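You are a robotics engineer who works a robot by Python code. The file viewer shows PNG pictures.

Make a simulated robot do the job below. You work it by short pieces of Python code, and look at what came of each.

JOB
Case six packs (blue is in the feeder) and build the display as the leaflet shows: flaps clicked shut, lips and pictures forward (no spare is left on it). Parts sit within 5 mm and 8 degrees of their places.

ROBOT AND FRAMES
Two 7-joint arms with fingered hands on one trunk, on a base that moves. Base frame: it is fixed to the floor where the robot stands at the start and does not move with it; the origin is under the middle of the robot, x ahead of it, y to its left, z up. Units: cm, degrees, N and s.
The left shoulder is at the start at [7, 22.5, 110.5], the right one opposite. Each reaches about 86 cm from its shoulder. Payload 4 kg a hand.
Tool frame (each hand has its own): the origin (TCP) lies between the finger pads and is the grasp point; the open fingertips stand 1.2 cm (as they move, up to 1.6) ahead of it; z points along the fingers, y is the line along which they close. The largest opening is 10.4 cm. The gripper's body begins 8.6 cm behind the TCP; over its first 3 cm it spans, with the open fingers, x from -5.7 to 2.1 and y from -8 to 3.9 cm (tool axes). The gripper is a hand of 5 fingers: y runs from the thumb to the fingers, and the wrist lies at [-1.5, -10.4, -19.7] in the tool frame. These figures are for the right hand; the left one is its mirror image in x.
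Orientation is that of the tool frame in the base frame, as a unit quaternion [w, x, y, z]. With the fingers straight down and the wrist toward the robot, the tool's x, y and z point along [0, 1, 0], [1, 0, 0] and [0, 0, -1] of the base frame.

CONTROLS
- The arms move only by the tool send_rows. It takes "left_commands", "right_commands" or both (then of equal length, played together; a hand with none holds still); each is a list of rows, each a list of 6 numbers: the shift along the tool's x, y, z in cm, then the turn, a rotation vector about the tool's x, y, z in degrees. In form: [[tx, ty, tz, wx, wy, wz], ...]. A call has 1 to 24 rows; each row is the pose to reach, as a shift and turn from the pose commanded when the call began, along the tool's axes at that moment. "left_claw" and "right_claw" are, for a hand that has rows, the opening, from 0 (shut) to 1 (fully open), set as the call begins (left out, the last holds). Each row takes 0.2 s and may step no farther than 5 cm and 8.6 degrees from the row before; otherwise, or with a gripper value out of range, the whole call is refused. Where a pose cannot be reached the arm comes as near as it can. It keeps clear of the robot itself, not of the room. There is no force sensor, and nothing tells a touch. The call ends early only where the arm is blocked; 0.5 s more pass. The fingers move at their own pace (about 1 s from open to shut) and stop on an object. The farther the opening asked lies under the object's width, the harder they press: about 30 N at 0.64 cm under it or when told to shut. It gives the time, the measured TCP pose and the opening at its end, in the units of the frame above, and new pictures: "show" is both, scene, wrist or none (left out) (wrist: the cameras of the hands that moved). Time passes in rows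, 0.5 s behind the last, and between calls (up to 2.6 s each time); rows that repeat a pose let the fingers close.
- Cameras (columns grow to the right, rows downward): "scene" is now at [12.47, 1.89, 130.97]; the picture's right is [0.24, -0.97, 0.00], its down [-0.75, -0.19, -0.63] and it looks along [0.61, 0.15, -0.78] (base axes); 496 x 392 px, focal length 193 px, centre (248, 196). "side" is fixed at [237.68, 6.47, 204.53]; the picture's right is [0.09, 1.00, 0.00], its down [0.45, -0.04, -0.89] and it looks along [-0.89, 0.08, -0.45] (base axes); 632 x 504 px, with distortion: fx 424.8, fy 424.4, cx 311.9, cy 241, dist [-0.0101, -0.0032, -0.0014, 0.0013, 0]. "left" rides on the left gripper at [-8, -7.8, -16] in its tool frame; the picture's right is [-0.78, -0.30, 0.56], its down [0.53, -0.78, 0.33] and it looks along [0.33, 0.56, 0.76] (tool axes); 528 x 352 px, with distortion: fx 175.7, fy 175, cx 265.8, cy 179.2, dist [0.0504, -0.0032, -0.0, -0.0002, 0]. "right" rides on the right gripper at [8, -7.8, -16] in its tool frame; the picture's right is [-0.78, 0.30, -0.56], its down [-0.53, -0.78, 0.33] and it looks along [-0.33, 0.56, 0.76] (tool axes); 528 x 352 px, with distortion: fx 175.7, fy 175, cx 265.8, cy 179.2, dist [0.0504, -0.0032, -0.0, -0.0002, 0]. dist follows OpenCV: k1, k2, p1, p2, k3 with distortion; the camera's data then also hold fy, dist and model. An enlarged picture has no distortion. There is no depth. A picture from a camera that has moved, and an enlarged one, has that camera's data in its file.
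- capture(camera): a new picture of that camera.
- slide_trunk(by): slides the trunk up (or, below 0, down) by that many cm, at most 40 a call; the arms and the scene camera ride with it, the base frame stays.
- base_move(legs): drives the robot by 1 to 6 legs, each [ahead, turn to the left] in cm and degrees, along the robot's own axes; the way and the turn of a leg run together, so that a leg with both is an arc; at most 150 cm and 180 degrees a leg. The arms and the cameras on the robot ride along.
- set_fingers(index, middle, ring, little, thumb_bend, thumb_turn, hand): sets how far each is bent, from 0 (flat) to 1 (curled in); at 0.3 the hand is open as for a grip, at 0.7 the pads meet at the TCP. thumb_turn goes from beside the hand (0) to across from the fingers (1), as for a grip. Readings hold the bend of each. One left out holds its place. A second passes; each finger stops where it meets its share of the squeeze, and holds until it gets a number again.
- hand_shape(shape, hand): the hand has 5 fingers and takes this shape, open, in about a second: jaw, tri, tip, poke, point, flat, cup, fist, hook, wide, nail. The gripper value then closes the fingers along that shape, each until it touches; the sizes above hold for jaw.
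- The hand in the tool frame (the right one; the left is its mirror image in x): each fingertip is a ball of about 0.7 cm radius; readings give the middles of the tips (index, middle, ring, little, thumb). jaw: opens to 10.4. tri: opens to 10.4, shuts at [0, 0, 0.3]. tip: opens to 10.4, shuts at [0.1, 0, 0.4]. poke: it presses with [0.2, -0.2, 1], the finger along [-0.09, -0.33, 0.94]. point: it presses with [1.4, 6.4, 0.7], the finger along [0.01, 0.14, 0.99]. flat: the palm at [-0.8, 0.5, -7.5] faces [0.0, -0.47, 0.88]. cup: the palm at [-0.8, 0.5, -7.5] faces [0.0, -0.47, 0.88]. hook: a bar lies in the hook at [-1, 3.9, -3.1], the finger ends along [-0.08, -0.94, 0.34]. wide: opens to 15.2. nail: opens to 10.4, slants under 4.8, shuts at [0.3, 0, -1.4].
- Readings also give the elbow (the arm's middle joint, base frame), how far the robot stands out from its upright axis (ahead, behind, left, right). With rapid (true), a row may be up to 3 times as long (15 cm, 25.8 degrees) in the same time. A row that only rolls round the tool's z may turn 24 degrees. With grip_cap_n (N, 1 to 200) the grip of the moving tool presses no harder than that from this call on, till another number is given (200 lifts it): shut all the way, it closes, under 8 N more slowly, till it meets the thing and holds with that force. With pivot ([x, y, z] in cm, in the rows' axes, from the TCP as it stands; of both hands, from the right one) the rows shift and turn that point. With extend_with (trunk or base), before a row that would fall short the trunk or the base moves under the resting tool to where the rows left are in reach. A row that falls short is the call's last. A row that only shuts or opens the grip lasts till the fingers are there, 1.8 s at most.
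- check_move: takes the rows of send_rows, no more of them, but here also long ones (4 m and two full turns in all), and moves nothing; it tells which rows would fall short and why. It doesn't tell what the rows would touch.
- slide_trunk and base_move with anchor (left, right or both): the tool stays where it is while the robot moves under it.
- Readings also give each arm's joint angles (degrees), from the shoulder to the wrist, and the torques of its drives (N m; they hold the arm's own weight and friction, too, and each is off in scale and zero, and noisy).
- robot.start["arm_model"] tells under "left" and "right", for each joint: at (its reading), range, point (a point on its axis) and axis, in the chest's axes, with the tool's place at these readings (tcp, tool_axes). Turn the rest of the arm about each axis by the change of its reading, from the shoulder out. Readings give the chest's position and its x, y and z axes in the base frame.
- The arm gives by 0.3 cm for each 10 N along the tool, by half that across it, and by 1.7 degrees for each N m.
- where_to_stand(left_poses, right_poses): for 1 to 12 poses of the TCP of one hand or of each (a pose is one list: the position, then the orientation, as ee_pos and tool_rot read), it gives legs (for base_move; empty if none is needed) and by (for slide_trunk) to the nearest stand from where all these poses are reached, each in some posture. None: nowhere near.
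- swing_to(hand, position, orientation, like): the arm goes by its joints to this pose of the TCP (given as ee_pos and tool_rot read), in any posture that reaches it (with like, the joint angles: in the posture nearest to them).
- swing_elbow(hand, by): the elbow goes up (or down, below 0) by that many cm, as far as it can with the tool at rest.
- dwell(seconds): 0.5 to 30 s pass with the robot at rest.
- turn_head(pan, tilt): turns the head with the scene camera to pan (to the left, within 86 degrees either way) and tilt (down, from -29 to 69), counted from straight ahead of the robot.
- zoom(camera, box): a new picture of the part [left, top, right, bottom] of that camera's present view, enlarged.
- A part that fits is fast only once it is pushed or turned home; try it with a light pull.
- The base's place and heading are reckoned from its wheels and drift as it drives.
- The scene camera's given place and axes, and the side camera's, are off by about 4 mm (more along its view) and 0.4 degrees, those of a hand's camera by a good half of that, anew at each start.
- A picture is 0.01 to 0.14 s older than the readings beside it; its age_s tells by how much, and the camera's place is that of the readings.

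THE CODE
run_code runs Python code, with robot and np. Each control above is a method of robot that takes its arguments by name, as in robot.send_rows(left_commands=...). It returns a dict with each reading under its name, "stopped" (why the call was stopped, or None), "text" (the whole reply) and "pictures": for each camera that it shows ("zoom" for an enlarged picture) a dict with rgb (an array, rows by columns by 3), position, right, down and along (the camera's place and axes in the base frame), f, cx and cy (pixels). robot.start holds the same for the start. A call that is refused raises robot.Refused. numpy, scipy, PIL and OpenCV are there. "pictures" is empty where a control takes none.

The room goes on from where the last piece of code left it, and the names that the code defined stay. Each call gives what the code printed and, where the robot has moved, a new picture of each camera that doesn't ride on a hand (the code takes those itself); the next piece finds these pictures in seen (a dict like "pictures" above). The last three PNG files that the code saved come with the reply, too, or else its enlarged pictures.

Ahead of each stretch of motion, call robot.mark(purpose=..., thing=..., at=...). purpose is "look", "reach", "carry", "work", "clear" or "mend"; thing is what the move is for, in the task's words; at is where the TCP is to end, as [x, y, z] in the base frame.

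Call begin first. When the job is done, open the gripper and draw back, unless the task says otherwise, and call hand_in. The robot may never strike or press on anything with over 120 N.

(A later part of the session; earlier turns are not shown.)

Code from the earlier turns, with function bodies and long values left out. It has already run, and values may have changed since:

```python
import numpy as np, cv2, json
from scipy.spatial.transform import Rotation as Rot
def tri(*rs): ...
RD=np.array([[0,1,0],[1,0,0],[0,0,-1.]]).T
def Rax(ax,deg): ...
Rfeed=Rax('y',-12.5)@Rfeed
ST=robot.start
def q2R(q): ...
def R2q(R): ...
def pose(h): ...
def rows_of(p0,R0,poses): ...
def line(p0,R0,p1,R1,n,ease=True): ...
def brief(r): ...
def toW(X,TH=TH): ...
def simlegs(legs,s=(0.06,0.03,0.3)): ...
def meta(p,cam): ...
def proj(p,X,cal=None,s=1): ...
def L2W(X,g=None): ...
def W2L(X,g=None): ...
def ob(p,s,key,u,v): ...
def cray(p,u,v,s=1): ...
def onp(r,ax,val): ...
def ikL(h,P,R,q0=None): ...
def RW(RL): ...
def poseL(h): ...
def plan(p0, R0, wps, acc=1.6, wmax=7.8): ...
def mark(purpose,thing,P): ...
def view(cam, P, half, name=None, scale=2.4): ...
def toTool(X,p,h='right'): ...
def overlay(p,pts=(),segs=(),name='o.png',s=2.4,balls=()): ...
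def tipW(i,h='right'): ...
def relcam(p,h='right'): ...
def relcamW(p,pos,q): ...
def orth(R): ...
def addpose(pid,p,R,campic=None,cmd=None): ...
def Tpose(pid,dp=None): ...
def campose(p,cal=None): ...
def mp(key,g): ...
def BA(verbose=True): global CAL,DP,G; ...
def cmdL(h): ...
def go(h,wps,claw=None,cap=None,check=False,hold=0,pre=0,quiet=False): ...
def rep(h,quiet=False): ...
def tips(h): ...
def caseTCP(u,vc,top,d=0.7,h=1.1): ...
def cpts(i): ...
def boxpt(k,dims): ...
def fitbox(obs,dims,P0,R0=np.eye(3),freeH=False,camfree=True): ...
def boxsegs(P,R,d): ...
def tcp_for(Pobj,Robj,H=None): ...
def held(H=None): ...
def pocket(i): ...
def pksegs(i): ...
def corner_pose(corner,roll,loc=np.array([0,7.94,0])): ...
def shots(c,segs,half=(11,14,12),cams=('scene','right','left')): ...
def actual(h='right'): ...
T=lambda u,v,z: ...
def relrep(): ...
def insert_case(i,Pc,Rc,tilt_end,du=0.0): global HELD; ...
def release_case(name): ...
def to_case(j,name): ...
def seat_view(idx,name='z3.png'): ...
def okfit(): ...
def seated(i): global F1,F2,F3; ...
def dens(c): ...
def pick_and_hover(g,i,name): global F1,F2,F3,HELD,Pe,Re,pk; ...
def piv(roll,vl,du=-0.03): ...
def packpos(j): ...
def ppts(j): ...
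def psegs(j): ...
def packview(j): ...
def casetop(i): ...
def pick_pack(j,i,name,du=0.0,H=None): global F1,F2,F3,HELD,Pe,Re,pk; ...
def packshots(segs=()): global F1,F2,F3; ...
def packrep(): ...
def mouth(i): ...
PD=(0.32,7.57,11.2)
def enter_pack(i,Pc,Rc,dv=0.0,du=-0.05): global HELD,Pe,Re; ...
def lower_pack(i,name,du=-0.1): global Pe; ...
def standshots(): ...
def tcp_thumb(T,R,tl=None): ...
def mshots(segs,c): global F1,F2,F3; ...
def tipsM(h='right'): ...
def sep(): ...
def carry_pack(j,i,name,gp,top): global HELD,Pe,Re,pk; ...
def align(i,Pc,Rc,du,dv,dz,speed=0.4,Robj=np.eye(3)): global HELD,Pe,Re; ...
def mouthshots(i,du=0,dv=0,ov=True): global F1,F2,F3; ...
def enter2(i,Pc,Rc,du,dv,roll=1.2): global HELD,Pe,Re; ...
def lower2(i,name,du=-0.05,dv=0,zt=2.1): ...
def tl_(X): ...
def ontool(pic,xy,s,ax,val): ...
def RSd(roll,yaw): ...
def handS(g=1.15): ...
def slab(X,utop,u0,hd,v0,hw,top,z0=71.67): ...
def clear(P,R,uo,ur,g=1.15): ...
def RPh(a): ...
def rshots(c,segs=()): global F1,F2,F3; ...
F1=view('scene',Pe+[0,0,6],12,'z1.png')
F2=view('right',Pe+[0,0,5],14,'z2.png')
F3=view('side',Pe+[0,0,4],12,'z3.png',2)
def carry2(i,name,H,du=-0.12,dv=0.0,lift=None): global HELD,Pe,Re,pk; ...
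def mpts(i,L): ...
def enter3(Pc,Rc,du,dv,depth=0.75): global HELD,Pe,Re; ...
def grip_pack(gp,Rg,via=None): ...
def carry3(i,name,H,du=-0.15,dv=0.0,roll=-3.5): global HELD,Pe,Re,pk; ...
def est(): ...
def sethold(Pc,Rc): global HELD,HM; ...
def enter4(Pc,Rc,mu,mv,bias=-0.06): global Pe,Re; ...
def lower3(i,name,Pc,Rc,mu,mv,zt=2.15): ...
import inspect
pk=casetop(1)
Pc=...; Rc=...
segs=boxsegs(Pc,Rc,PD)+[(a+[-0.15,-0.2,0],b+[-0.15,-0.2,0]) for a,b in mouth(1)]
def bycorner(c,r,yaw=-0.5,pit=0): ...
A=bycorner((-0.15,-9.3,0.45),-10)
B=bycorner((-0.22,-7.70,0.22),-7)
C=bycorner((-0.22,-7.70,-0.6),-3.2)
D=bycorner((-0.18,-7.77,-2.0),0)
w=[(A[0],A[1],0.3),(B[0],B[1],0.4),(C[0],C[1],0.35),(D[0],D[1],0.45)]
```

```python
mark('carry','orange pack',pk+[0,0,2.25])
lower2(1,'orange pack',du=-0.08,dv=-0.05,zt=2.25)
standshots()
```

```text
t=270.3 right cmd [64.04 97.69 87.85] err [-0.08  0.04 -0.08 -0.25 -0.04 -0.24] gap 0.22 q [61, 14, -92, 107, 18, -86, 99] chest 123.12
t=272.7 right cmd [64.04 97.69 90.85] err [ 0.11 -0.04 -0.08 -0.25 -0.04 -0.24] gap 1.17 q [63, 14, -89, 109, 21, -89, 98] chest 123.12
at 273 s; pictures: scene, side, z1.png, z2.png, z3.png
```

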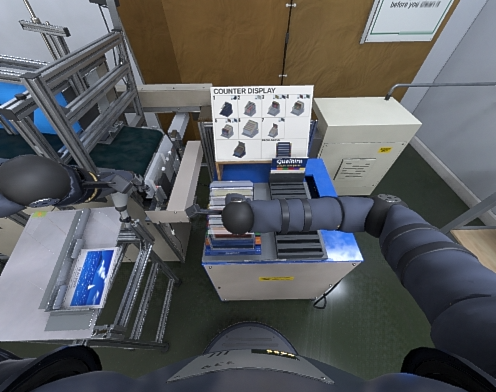

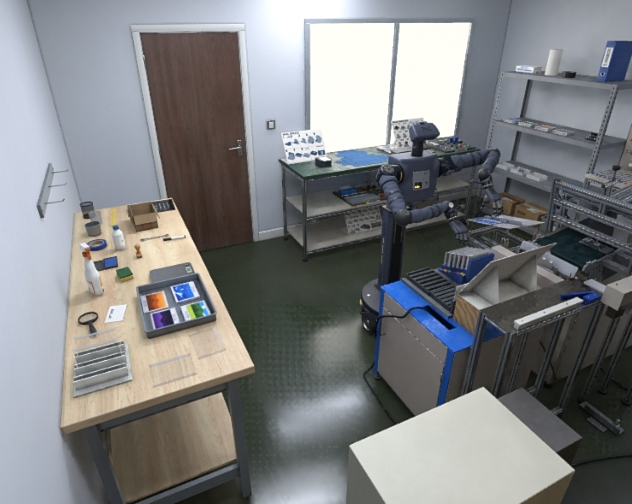

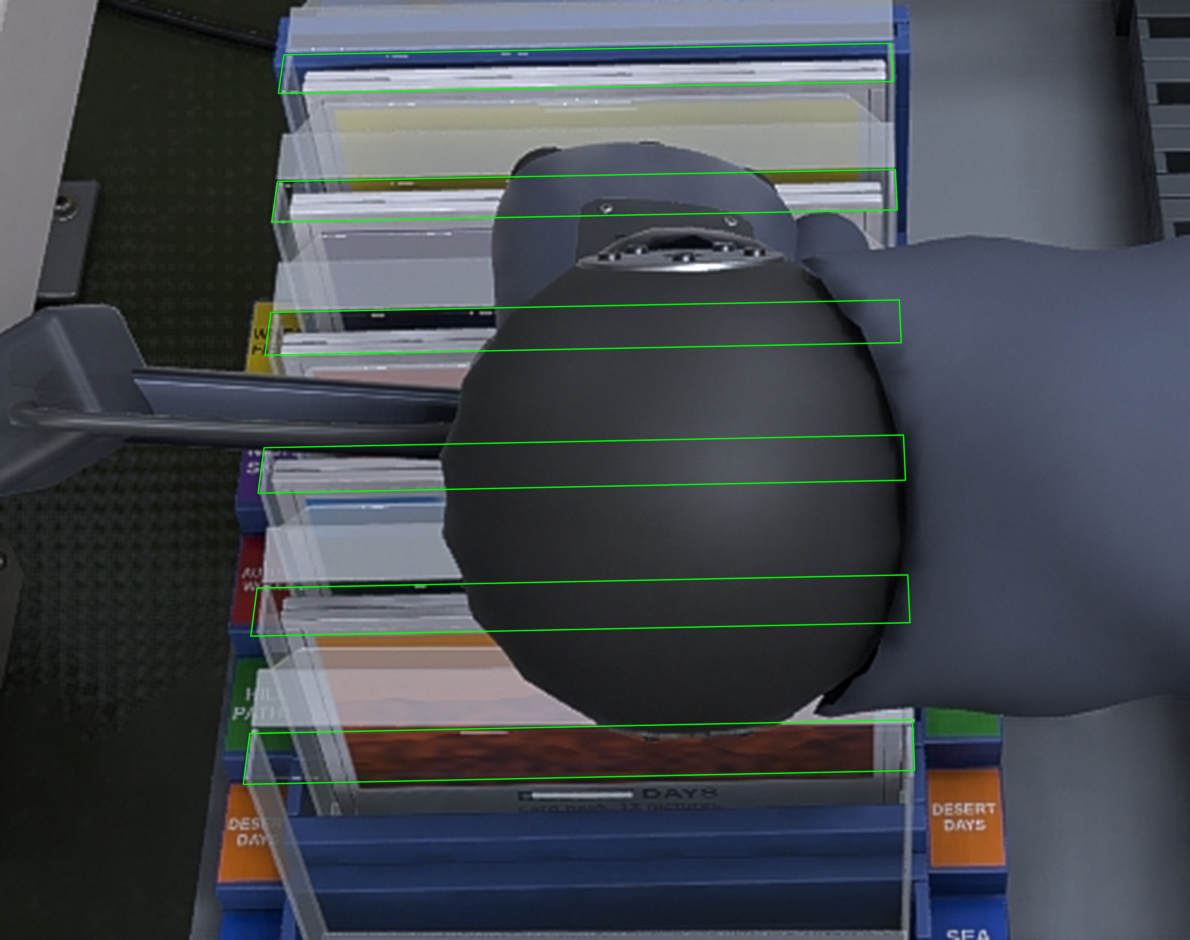

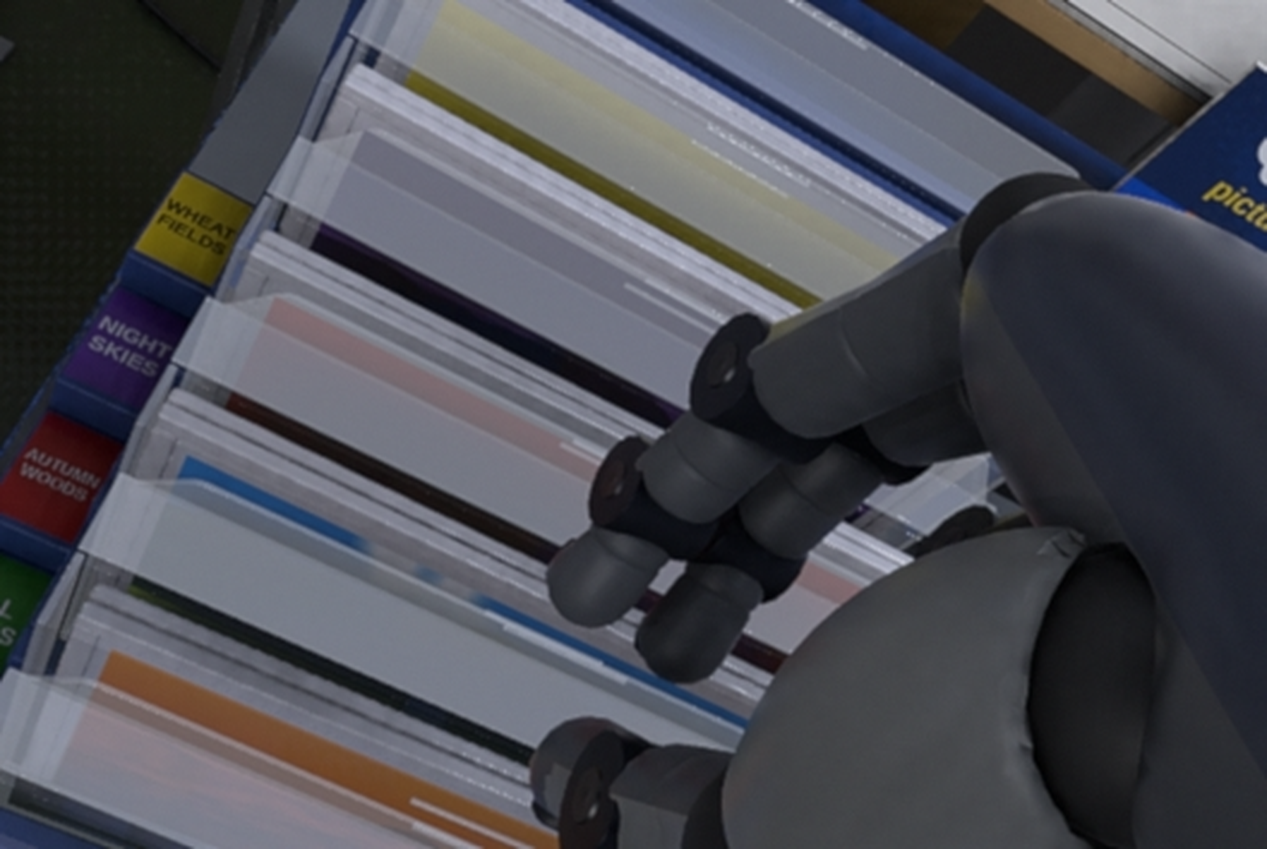

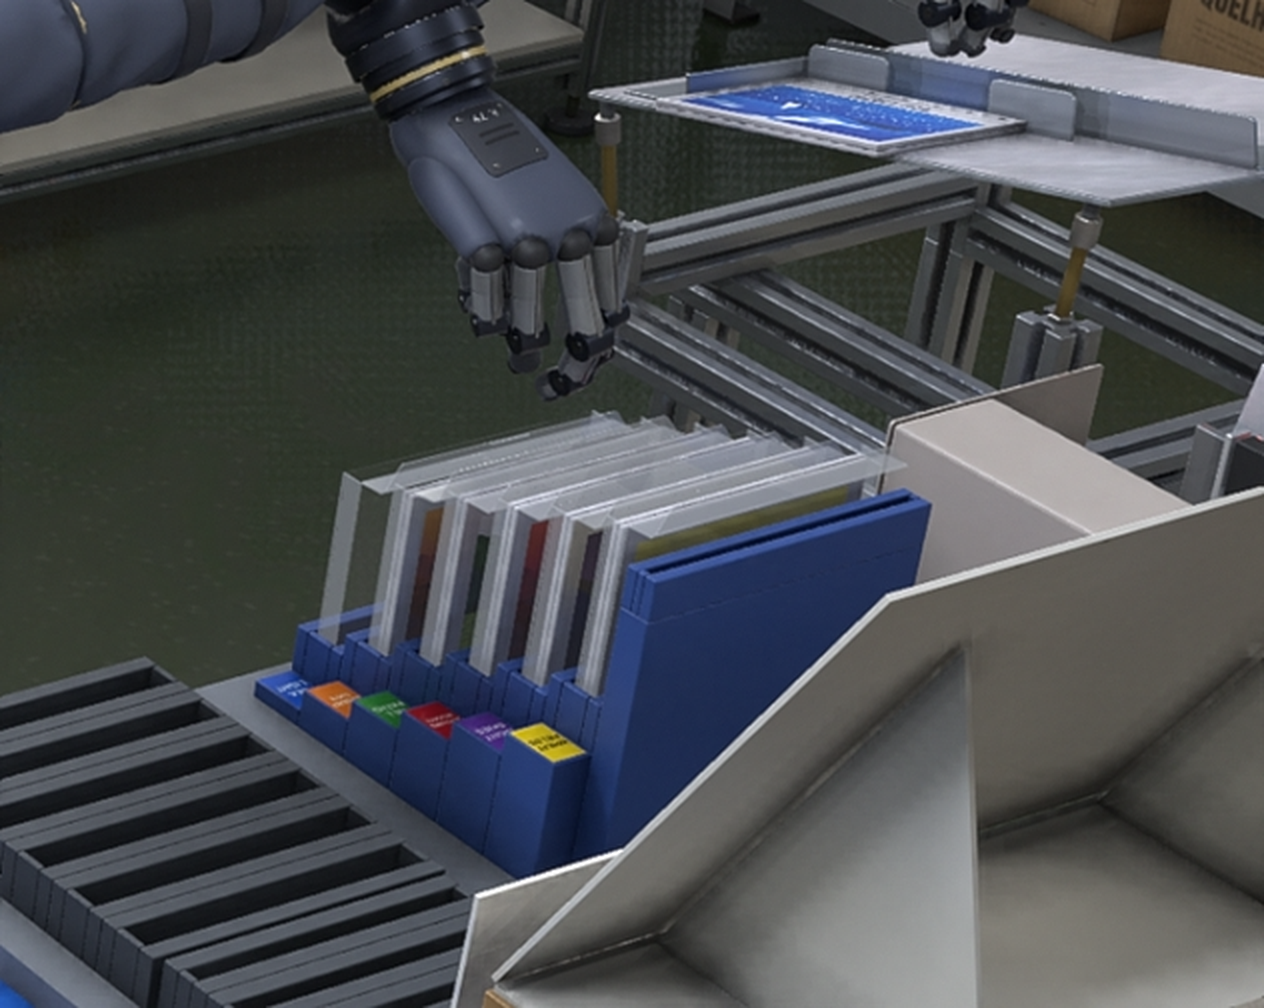

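```python
cb=np.array([47.5,134.5,90.])
B1=view('scene',cb,16,'z1.png'); B2=view('side',cb,14,'z2.png',2); 
print(poseL('left'))
try:
    B3=view('left',cb,18,'z3.png')
except Exception as e: print(e)
print(Rfeed)
```

```text
(array([ 59.41, 120.13, 104.19]), array([[ 0.03,  1.  ,  0.  ],
       [ 1.  , -0.03,  0.  ],
       [ 0.  ,  0.  , -1.  ]]))
[[ 0.98  0.22  0.  ]
 [ 0.    0.    1.  ]
 [ 0.22 -0.98  0.  ]]
at 273 s; pictures: z1.png, z2.png, z3.png
```

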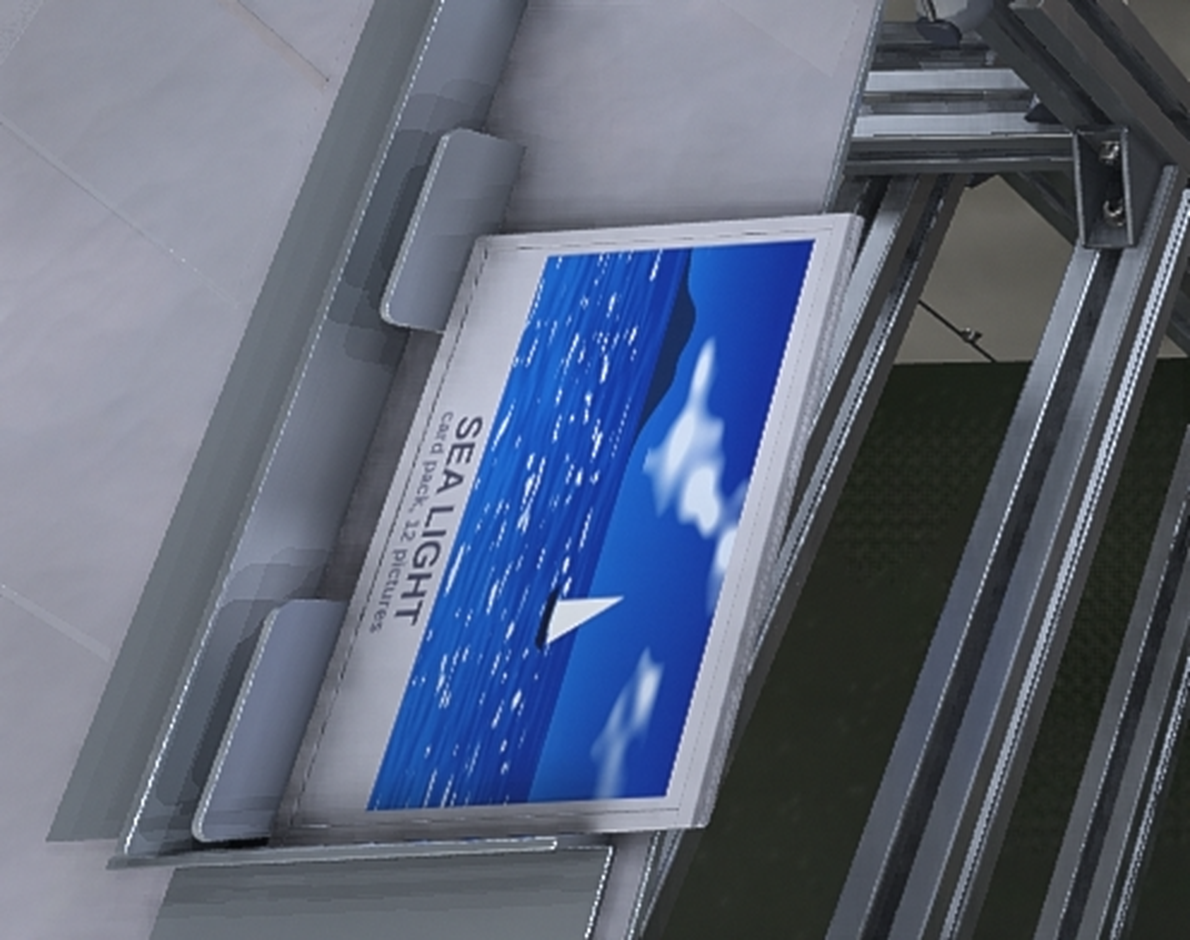

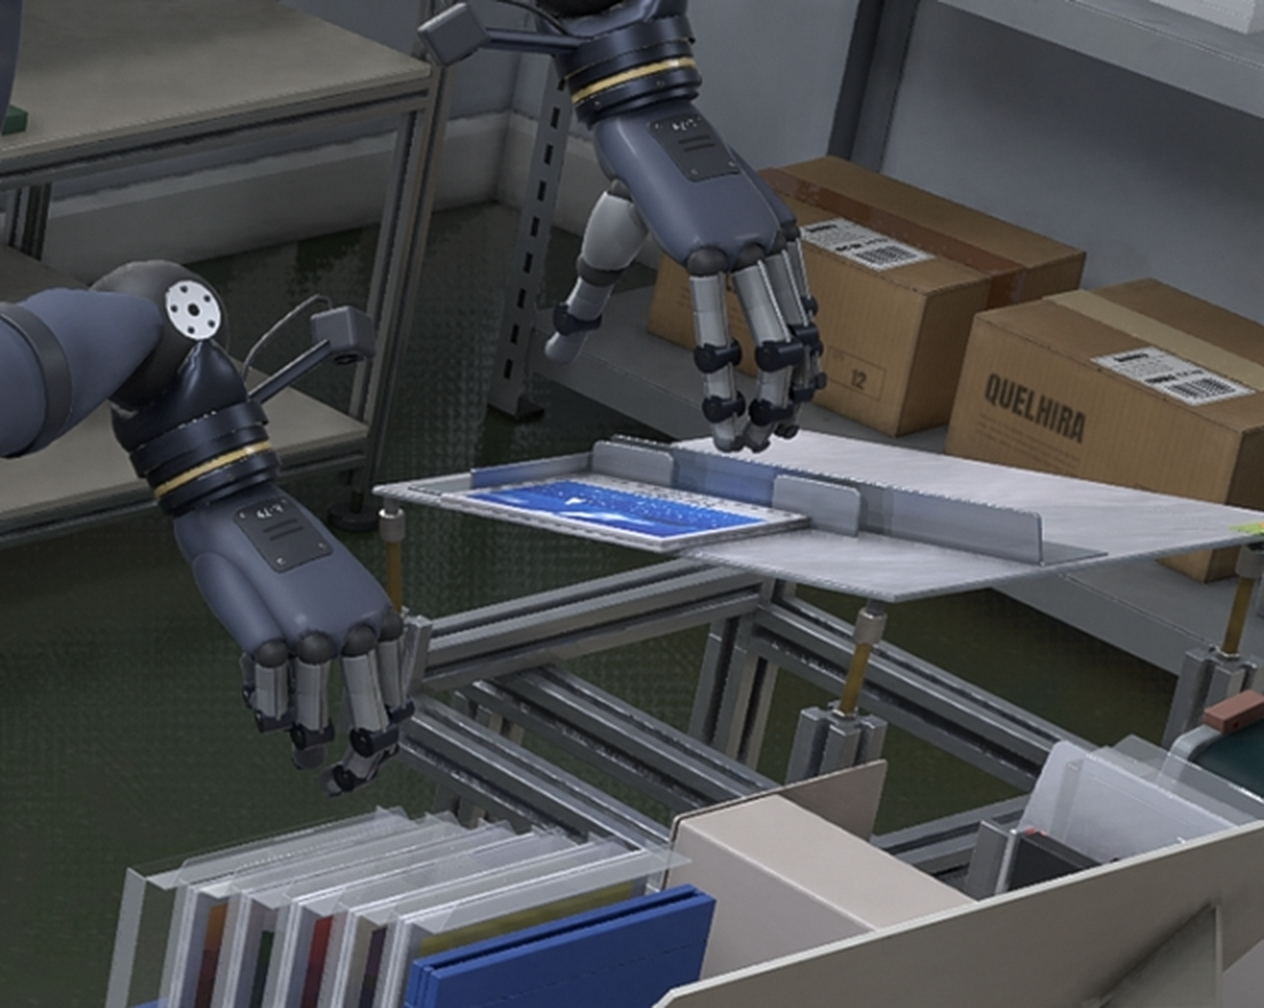

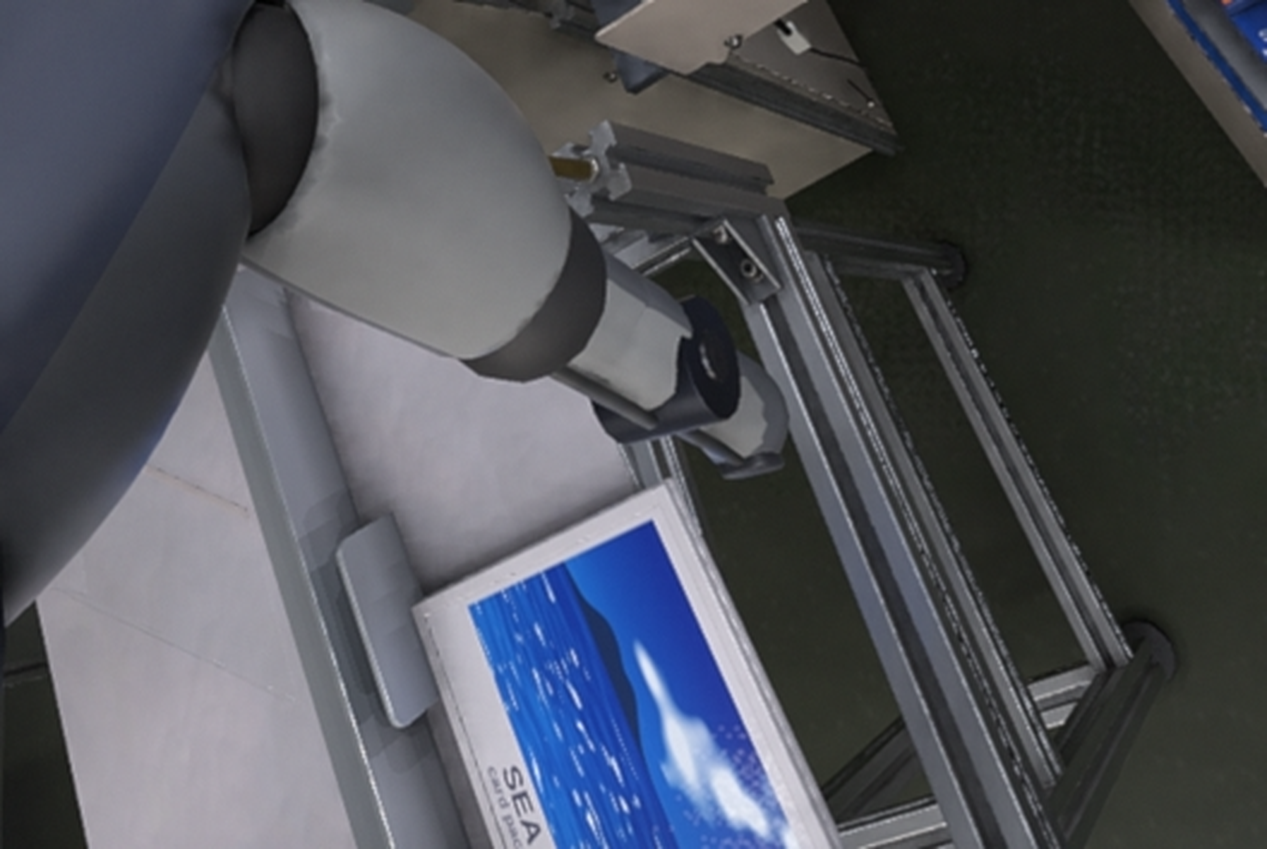

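```python
s12,c12=np.sin(np.radians(12.5)),np.cos(np.radians(12.5))
R0=np.array([[s12,0,-c12],[c12,0,s12],[0,-1,0]]).T; print(np.linalg.det(R0))
Pb,Rb=fitbox([(B1,2.4,{'tFL':(853,213),'tBL':(864,217),'bFL':(477,238),'tFR':(694,828),'tBR':(708,822),'bFR':(273,839)}),(B2,2,{'tFL':(664,545),'tBL':(665,552),'bFL':(808,516),'tFR':(436,494)}),(B3,2.4,{'tFL':(669,479),'bFL':(412,607)})],PD,np.array([47.5,140,90.]),R0)
print(np.round(Rb,3))
for k in ['tFL','tBL','tFR','tBR','bFL','bFR']: print(k,Pb+Rb@boxpt(k,PD))
segs=boxsegs(Pb,Rb,PD)
overlay(B1,segs=segs,name='z1.png'); overlay(B2,segs=segs,name='z2.png',s=2); overlay(B3,segs=segs,name='z3.png')
```

```text
0.9999999999999999
bottom [ 46.57 140.47  88.66] rot [ 70.81  56.66 -61.22] H 11.2 sd [  0.04   0.04   0.05   0.24   0.26   0.17 100.  ] res [-2, 0, 1, 0, 0, 0, 0, -1, 3, 2, -2, 6, -2, -4, -4, 0, 2, 1, 3, 1, -2, -2, 1, -5]
[[ 0.23  0.97  0.01]
 [-0.08  0.03 -1.  ]
 [-0.97  0.22  0.09]]
tFL [ 53.94 129.53  91.62]
tBL [ 54.09 129.47  91.  ]
tFR [ 39.19 129.15  88.22]
tBR [ 39.34 129.1   87.6 ]
bFL [ 53.88 140.69  90.67]
bFR [ 39.13 140.31  87.28]
at 273 s; pictures: z1.png, z2.png, z3.png
```

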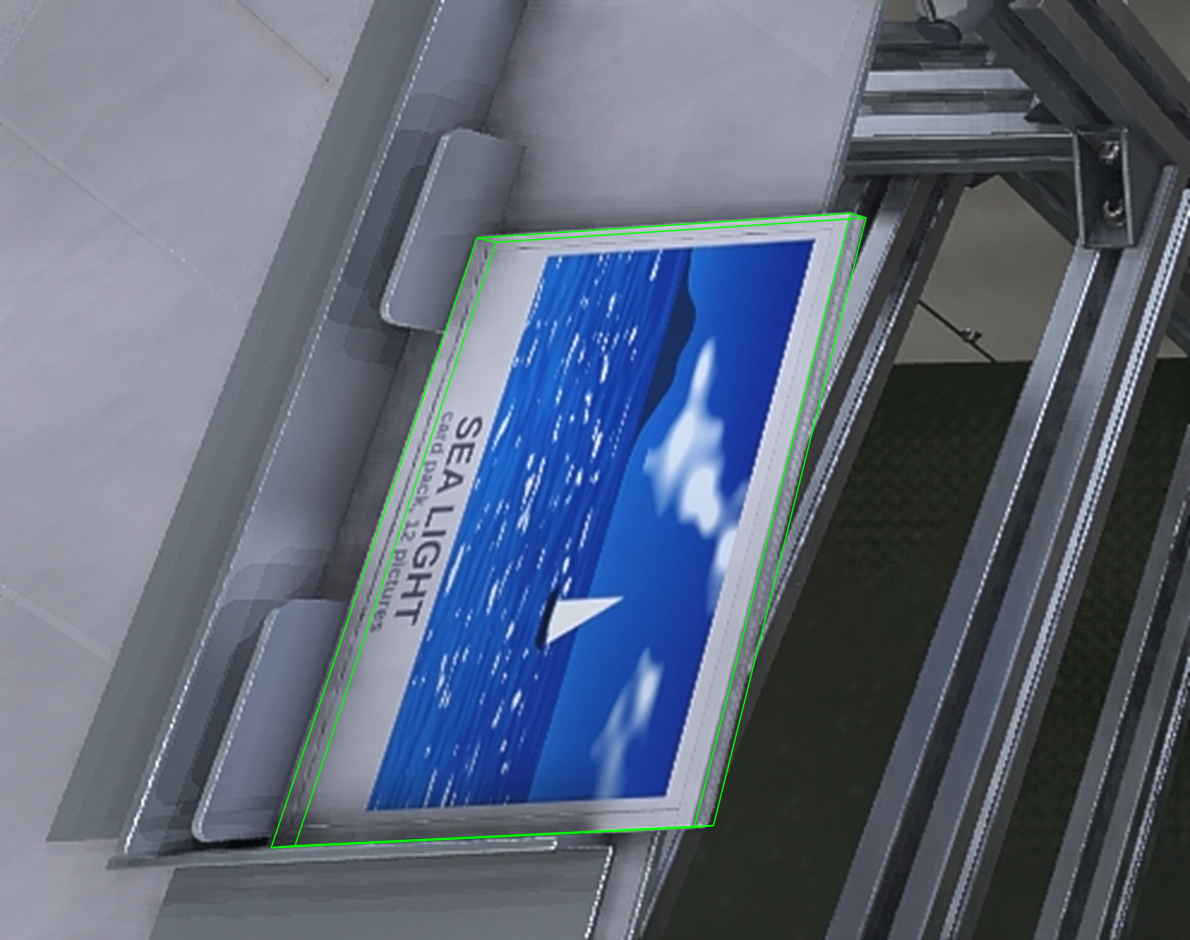

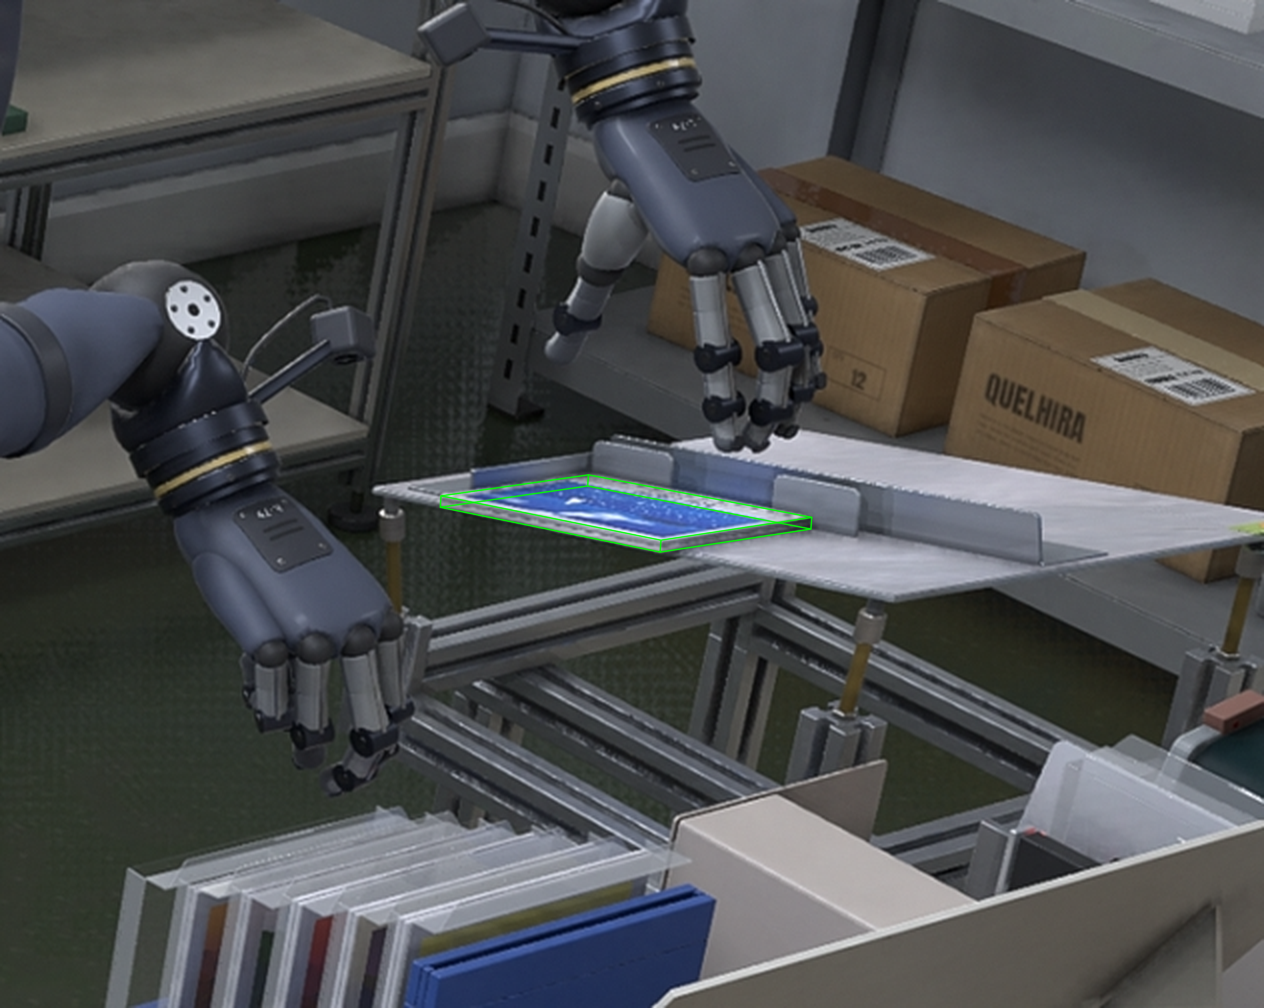

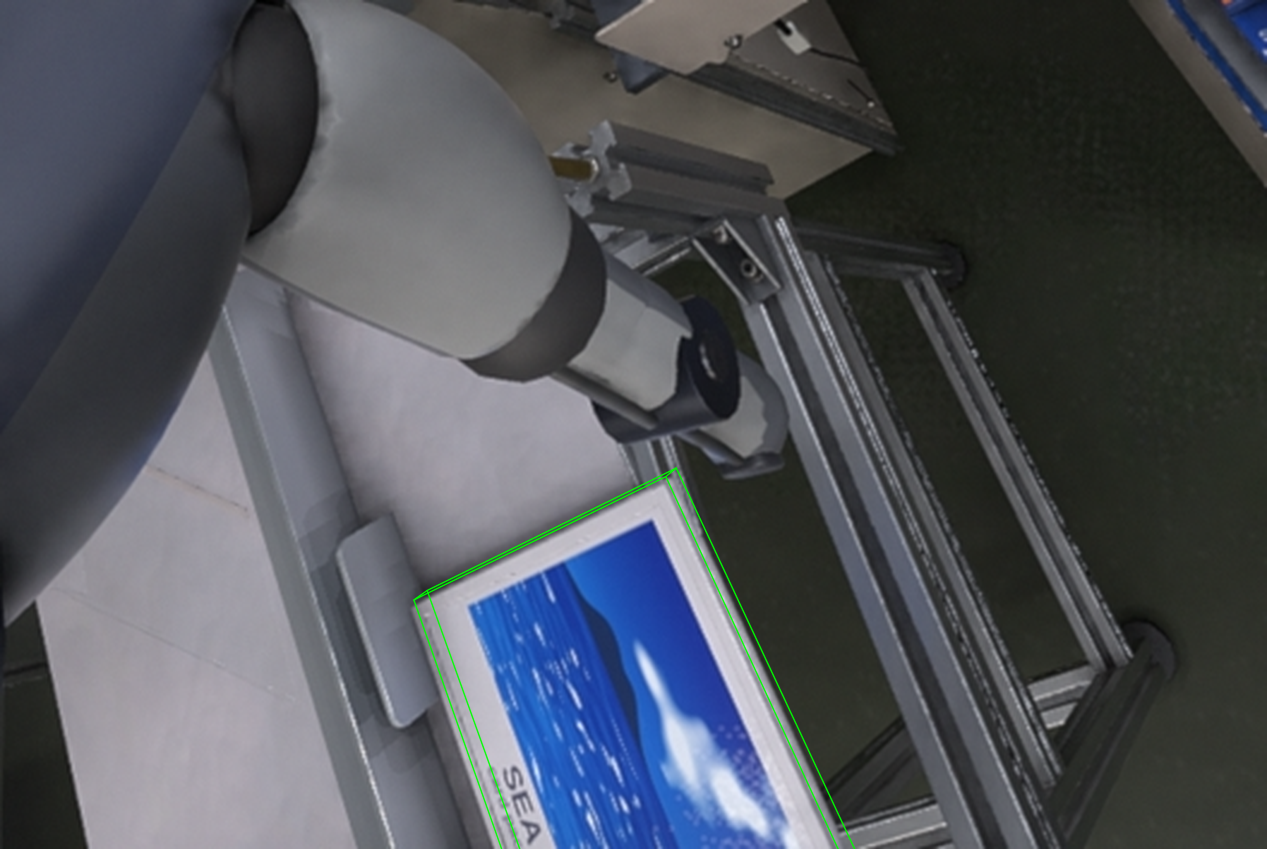

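```python
def onobj(r,P,R,x):
    o,d=r; o=(o-P)@R; d=d@R; return o+d*(x-o[0])/d[0]
for n,p,xy,s in [('scene far',B1,(823,210),2.4),('scene top',B1,(880,0),2.4),('scene near',B1,(646,835),2.4),('scene near2',B1,(622,935),2.4),('left',B3,(637,488),2.4),('left2',B3,(620,448),2.4),('left tBL',B3,(669,479),2.4),('side',B2,(680,552),2),('side corner',B2,(895,595),2)]:
    print(n,onobj(cray(p,*xy,s),Pb,Rb,0.32 if 'tBL' not in n else -0.32))
print('bracket',tri(cray(B1,1110,152,2.4),cray(B3,721,237,2.4)),tri(cray(B1,1115,210,2.4),cray(B3,750,268,2.4)))
print('post top',tri(cray(B2,850,712,2),cray(B3,592,170,2.4)))
top=Pb+Rb@[0,0,11.2]
print(robot.start['arm_model']['right'] if False else [j['range'] for j in robot.start['arm_model']['right']['joints']] if 'joints' in robot.start['arm_model']['right'] else robot.start['arm_model']['right'].keys())
for a in (0,10,20):
  for b in (0,10,-10):
    Rg=Rb@Rax('x',a)@Rax('y',b)@RD
    print(a,b,ikL('right',top+Rb@[0,0,-1.3],Rg),ikL('right',top+Rb@[0,0,4],Rg))
print('left',ikL('left',top+Rb@[0,0,-1.3],Rb@RD))
print(ST['left_joint angles'],ST['chest position'])
```

```text
scene far [0.32 7.87 9.84]
scene top [ 0.32 14.15  9.91]
scene near [ 0.32 -7.72  9.47]
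scene near2 [ 0.32 -9.87  9.54]
left [0.32 7.54 9.63]
left2 [0.32 8.69 9.66]
left tBL [-0.32  7.46 11.27]
side [ 0.32  8.21 10.43]
side corner [ 0.32 21.52 10.3 ]
bracket (array([ 63.23, 131.69,  76.71]), [0.14, 0.14]) (array([ 61.9 , 131.87,  74.67]), [0.09, 0.09])
post top (array([ 65.45, 132.  ,  86.03]), [0.2, 0.2])
dict_keys(['at', 'range', 'point', 'axis', 'slides', 'tcp', 'tool_axes'])
0 0 (array([ 17., -21., -69.,  80.,  17., -57., 152.]), np.float64(0.0), 2, array([33., 83., 95.])) (array([ 12., -15., -65.,  92.,  17., -63., 147.]), np.float64(0.0), 8, array([30., 79., 92.]))
0 10 (array([ 16., -18., -68.,  79.,  26., -44., 144.]), np.float64(0.0), 5, array([32., 81., 94.])) (array([ 11., -11., -63.,  91.,  28., -50., 139.]), np.float64(0.0), 12, array([30., 78., 92.]))
0 -10 (array([ 30., -23., -79.,  78.,  20., -66., 169.]), np.float64(0.01), 0, array([38., 84., 98.])) (array([ 15., -18., -67.,  91.,  11., -74., 154.]), np.float64(0.0), 5, array([32., 82., 94.]))
10 0 (array([  8., -23., -68.,  81.,   1., -54., 159.]), np.float64(0.0), 0, array([28., 84., 94.])) (array([  2., -17., -63.,  94.,   3., -59., 151.]), np.float64(0.0), 6, array([25., 81., 92.]))
10 10 (array([  4., -21., -64.,  80.,   9., -41., 148.]), np.float64(0.0), 2, array([26., 83., 93.])) (array([  0., -14., -60.,  92.,  13., -46., 143.]), np.float64(0.0), 9, array([24., 79., 91.]))
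10 -10 (array([ 18., -23., -75.,  82.,   4., -66., 172.]), np.float64(1.03), 0, array([33., 84., 95.])) (array([  5., -21., -66.,  93.,  -3., -71., 158.]), np.float64(0.0), 2, array([27., 83., 93.]))
20 0 (array([  3., -23., -70.,  81., -13., -50., 172.]), np.float64(0.56), 0, array([26., 84., 94.])) (array([ -8., -20., -62.,  93., -12., -53., 157.]), np.float64(0.0), 3, array([20., 83., 93.]))
20 10 (array([ -4., -23., -63.,  79.,  -9., -34., 160.]), np.float64(0.0), 0, array([22., 84., 93.])) (array([-10., -17., -58.,  92.,  -2., -38., 148.]), np.float64(0.0), 6, array([19., 81., 92.]))
20 -10 (array([  5., -23., -71.,  85., -11., -63., 172.]), np.float64(2.81), 0, array([27., 84., 94.])) (array([ -3., -23., -66.,  92., -17., -67., 164.]), np.float64(0.0), 0, array([22., 84., 93.]))
left (array([-66., 147.,  15., 136.,  60., -78.,  24.]), np.float64(4.84), 0, array([ 51., 131., 133.]))
[-36.9, 101.0, 35.2, 139.6, 60.3, -63.4, 66.3] [-15.91, 92.47, 123.12]
at 273 s; pictures: none, as the robot has not moved
```

```python
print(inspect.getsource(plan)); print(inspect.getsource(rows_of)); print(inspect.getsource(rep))
Rg=Rb@Rax('y',3)@RD
gpB=top+Rb@[0.12,0,-1.45]
preB=gpB+Rb@[0,0,4.5]
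p0,R0=cmdL('right')
from scipy.spatial.transform import Slerp
def slerp(Ra,Rb_,t): return Slerp([0,1],Rot.from_matrix([Ra,Rb_]))([t]).as_matrix()[0]
wB=[(p0+[-1,1,4],slerp(R0,Rg,0.08),2.0,1.5),(np.array([52,112,95.]),slerp(R0,Rg,0.7),3.5,4),(preB,Rg,2.5)]
print(go('right',wB,check=True)); print(go('right',wB+[(gpB,Rg,1)],check=True))
q=None
for P,R in plan(p0,R0,wB+[(gpB,Rg,1)]):
    r=ikL('right',P,R,q); q=r[0]; print(P.round(1),r[0],r[1],r[2],r[3],(P+R@[-1.5,-10.4,-19.7]).round(0))
pl,Rl=cmdL('left'); print(pl)
print(go('left',[(np.array([60,137,113.]),Rl,2)],check=True))
```

```text
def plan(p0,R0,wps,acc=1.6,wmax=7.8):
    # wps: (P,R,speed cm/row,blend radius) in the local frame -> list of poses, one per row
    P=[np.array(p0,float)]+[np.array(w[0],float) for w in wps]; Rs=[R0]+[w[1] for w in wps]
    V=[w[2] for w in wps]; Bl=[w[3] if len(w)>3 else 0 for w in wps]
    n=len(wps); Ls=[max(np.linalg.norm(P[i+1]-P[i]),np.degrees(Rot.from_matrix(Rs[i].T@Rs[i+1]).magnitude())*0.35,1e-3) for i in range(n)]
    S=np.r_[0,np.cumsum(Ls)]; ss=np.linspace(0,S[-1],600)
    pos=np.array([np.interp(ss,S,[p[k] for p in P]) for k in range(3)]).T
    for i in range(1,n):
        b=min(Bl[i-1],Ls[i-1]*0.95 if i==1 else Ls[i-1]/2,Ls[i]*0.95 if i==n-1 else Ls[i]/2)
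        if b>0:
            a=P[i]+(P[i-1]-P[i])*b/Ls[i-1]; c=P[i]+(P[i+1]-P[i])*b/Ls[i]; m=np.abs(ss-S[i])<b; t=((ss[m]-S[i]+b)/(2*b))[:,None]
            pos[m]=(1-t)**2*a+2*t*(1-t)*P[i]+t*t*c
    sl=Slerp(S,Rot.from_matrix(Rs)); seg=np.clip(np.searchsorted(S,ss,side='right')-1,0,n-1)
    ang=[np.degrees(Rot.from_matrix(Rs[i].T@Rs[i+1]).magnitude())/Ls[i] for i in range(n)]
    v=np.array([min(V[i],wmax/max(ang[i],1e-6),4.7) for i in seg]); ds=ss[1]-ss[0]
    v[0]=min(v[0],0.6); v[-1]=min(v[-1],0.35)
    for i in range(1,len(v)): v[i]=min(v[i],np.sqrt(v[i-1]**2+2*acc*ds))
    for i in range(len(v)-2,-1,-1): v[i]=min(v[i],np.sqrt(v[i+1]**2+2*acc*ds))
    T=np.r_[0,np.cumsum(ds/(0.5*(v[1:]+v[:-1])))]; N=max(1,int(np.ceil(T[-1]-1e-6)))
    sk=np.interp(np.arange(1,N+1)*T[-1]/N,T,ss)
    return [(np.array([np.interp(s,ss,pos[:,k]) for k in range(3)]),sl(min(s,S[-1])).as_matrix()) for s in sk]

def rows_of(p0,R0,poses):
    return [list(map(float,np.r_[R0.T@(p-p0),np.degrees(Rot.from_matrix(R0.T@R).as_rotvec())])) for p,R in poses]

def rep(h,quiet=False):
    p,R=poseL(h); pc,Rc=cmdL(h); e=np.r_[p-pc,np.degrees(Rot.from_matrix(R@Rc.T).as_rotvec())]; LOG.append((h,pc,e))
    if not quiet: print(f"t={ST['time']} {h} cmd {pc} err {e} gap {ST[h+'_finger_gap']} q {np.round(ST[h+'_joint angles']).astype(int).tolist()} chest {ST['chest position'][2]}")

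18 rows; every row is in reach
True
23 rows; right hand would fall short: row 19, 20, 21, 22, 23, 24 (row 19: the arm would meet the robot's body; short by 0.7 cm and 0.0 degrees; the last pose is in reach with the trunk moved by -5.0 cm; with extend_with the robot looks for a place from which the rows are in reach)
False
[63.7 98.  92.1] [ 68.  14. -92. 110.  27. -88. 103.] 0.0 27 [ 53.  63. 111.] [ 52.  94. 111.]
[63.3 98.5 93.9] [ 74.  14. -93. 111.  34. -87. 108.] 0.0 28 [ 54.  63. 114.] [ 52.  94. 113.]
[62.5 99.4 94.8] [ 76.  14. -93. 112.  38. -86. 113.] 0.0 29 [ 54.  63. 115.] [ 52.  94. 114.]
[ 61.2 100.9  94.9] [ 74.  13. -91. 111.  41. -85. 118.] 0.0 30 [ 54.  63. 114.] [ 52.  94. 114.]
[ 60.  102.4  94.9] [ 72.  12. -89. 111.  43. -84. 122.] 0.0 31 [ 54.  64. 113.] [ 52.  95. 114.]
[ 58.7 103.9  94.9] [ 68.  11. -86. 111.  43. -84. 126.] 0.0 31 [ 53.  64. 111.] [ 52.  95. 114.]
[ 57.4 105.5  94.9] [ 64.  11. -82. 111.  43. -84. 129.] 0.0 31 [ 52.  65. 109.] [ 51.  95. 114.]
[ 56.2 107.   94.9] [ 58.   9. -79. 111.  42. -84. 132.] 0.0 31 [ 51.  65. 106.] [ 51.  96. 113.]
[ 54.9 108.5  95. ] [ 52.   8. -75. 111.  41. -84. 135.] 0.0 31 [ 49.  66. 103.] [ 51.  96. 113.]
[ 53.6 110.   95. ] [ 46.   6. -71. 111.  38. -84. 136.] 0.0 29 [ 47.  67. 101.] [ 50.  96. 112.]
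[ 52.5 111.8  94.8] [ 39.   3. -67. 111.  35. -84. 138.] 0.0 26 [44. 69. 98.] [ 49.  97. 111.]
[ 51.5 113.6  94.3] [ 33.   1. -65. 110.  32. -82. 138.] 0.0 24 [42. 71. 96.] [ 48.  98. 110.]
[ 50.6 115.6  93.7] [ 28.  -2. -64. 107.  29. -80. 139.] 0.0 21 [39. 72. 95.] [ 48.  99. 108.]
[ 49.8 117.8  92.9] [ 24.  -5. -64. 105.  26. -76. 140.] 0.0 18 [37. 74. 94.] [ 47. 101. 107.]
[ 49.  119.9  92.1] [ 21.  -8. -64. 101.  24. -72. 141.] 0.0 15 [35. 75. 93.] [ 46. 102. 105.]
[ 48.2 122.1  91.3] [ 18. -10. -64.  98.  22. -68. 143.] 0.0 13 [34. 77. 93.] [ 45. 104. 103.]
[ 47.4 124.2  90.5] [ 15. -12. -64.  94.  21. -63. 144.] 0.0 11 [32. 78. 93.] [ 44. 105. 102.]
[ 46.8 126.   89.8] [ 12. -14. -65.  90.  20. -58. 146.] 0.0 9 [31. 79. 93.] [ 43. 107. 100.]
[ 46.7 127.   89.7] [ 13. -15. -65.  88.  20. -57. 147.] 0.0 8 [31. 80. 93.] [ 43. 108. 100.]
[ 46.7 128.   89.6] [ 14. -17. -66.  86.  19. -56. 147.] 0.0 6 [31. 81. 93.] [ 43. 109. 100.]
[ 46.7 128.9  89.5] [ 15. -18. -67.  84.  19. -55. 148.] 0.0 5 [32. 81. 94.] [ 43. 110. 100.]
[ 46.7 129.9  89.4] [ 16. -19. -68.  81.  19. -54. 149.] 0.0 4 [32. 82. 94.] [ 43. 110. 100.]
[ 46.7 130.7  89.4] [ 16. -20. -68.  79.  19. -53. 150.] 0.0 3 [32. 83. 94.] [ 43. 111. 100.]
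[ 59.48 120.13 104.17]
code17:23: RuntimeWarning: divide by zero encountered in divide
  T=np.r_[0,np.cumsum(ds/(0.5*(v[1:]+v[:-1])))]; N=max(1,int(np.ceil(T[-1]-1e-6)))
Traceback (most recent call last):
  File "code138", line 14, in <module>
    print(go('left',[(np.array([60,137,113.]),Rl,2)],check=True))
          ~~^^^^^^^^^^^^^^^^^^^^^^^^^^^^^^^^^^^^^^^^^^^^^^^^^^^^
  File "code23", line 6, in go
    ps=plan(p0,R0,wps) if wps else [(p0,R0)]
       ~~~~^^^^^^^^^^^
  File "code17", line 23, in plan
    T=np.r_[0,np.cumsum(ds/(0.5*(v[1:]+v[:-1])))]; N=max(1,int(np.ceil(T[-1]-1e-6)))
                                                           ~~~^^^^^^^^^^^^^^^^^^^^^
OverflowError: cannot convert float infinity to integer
at 273 s; pictures: scene, side
```

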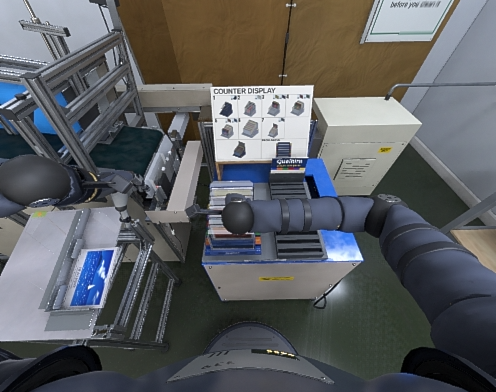

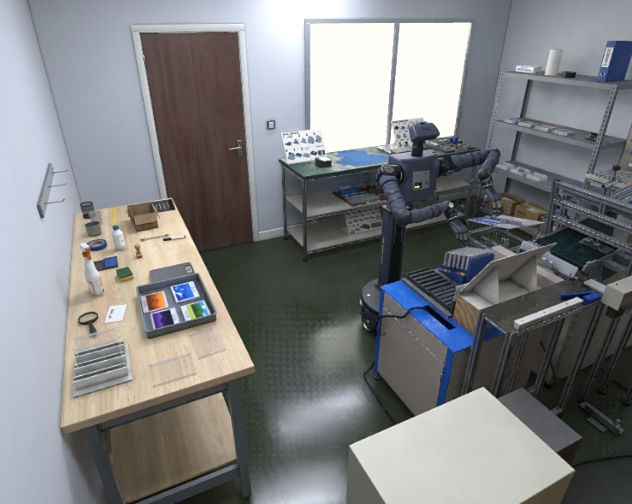

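```python
print(robot.start['arm_model']['right']['range'])
def chk(wps,h='right'):
    p0,R0=cmdL(h); ps=plan(p0,R0,wps); k=max(1,int(np.ceil(len(ps)/23))); sub=ps[k-1::k]+[ps[-1]]
    return robot.check_move(**{h+'_commands':rows_of(p0,R0,sub)})['text'].split('\n')[0]
for a,b,y in [(0,0,0),(0,-5,0),(0,8,0),(0,0,1.5),(-4,0,0),(-4,3,1),(-8,3,0),(0,14,0),(4,3,2.5)]:
    Rg=Rb@Rax('x',a)@Rax('y',b)@RD; g=top+Rb@[0.12,y,-1.45]; pre=g+Rb@[0,0,4.5]
    w=[(p0+[-1,1,4],slerp(R0,Rg,0.08),2.0,1.5),(np.array([53,112,95.]),slerp(R0,Rg,0.7),3.5,4),(pre,Rg,2.5),(g,Rg,1.0)]
    print(a,b,y,chk(w)[:230])
for r in (-5,0,5,10):
    for pt in (0,5):
        print(r,pt,ikL('right',casetop(0)+[0,0,11.3],Rax('x',r)@Rax('y',-pt)@RD))
```

```text
[[-66.0, 170.0], [-23.0, 147.0], [-147.0, 147.0], [2.0, 144.0], [-164.0, 164.0], [-115.0, 115.0], [-172.0, 172.0]]
0 0 0 right hand would fall short: row 19, 20, 21, 22, 23, 24 (row 19: the arm would meet the robot's body; short by 1.1 cm and 1.0 degrees; the last pose is in reach with the trunk moved by -20.0 cm; with extend_with the robot looks fo
0 -5 0 right hand would fall short: row 18, 19, 20, 21, 22, 23, 24 (row 18: the arm would meet the robot's body; short by 0.9 cm and 2.0 degrees; no clear posture reaches the last pose from here; it does with the base -10.0 cm ahead and 
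0 8 0 right hand would fall short: row 21, 22, 23, 24 (row 21: the arm would meet the robot's body; short by 1.0 cm and 0.0 degrees; the last pose is in reach with the trunk moved by -5.0 cm; with extend_with the robot looks for a place
0 0 1.5 right hand would fall short: row 19, 20, 21, 22, 23, 24 (row 19: the arm would meet the robot's body; short by 0.5 cm and 0.0 degrees; the last pose is in reach with the trunk moved by -10.0 cm; with extend_with the robot looks fo
-4 0 0 right hand would fall short: row 20, 21, 22, 23, 24 (row 20: the arm would meet the robot's body; short by 0.8 cm and 0.0 degrees; the last pose is in reach with the trunk moved by -10.0 cm; with extend_with the robot looks for a 
-4 3 1 right hand would fall short: row 22, 23, 24 (row 22: the arm would meet the robot's body; short by 0.9 cm and 0.0 degrees; the last pose is in reach with the trunk moved by -5.0 cm; with extend_with the robot looks for a place fro
-8 3 0 right hand would fall short: row 23, 24 (row 23: the arm would meet the robot's body; short by 0.7 cm and 0.0 degrees; the last pose is in reach with the trunk moved by -5.0 cm; with extend_with the robot looks for a place from wh
0 14 0 right hand would fall short: row 22, 23, 24 (row 22: the arm would meet the robot's body; short by 0.9 cm and 0.0 degrees; another posture of the arm reaches the last pose; with extend_with the robot looks for a place from which t
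4 3 2.5 right hand would fall short: row 19, 20, 21, 22, 23, 24 (row 19: the arm would meet the robot's body; short by 1.0 cm and 0.0 degrees; the last pose is in reach with the trunk moved by -5.0 cm; with extend_with the robot looks for
-5 0 (array([  93.,    3., -107.,  110.,   53.,  -89.,  108.]), np.float64(0.0), 26, array([ 56.,  69., 124.]))
-5 5 (array([  92.,    3., -108.,  112.,   47.,  -92.,  111.]), np.float64(0.0), 23, array([ 56.,  69., 124.]))
0 0 (array([  90.,    7., -104.,  112.,   49.,  -88.,  109.]), np.float64(0.0), 27, array([ 56.,  67., 123.]))
0 5 (array([  89.,    6., -105.,  114.,   43.,  -91.,  112.]), np.float64(0.0), 24, array([ 56.,  67., 122.]))
5 0 (array([  86.,   11., -101.,  115.,   44.,  -87.,  109.]), np.float64(0.0), 28, array([ 55.,  64., 120.]))
5 5 (array([  84.,   10., -102.,  117.,   38.,  -91.,  111.]), np.float64(0.0), 24, array([ 55.,  65., 119.]))
10 0 (array([ 81.,  15., -97., 117.,  39., -86., 108.]), np.float64(0.0), 27, array([ 55.,  62., 118.]))
10 5 (array([ 78.,  14., -97., 119.,  32., -90., 110.]), np.float64(0.0), 25, array([ 54.,  63., 116.]))
at 273 s; pictures: scene, side
```

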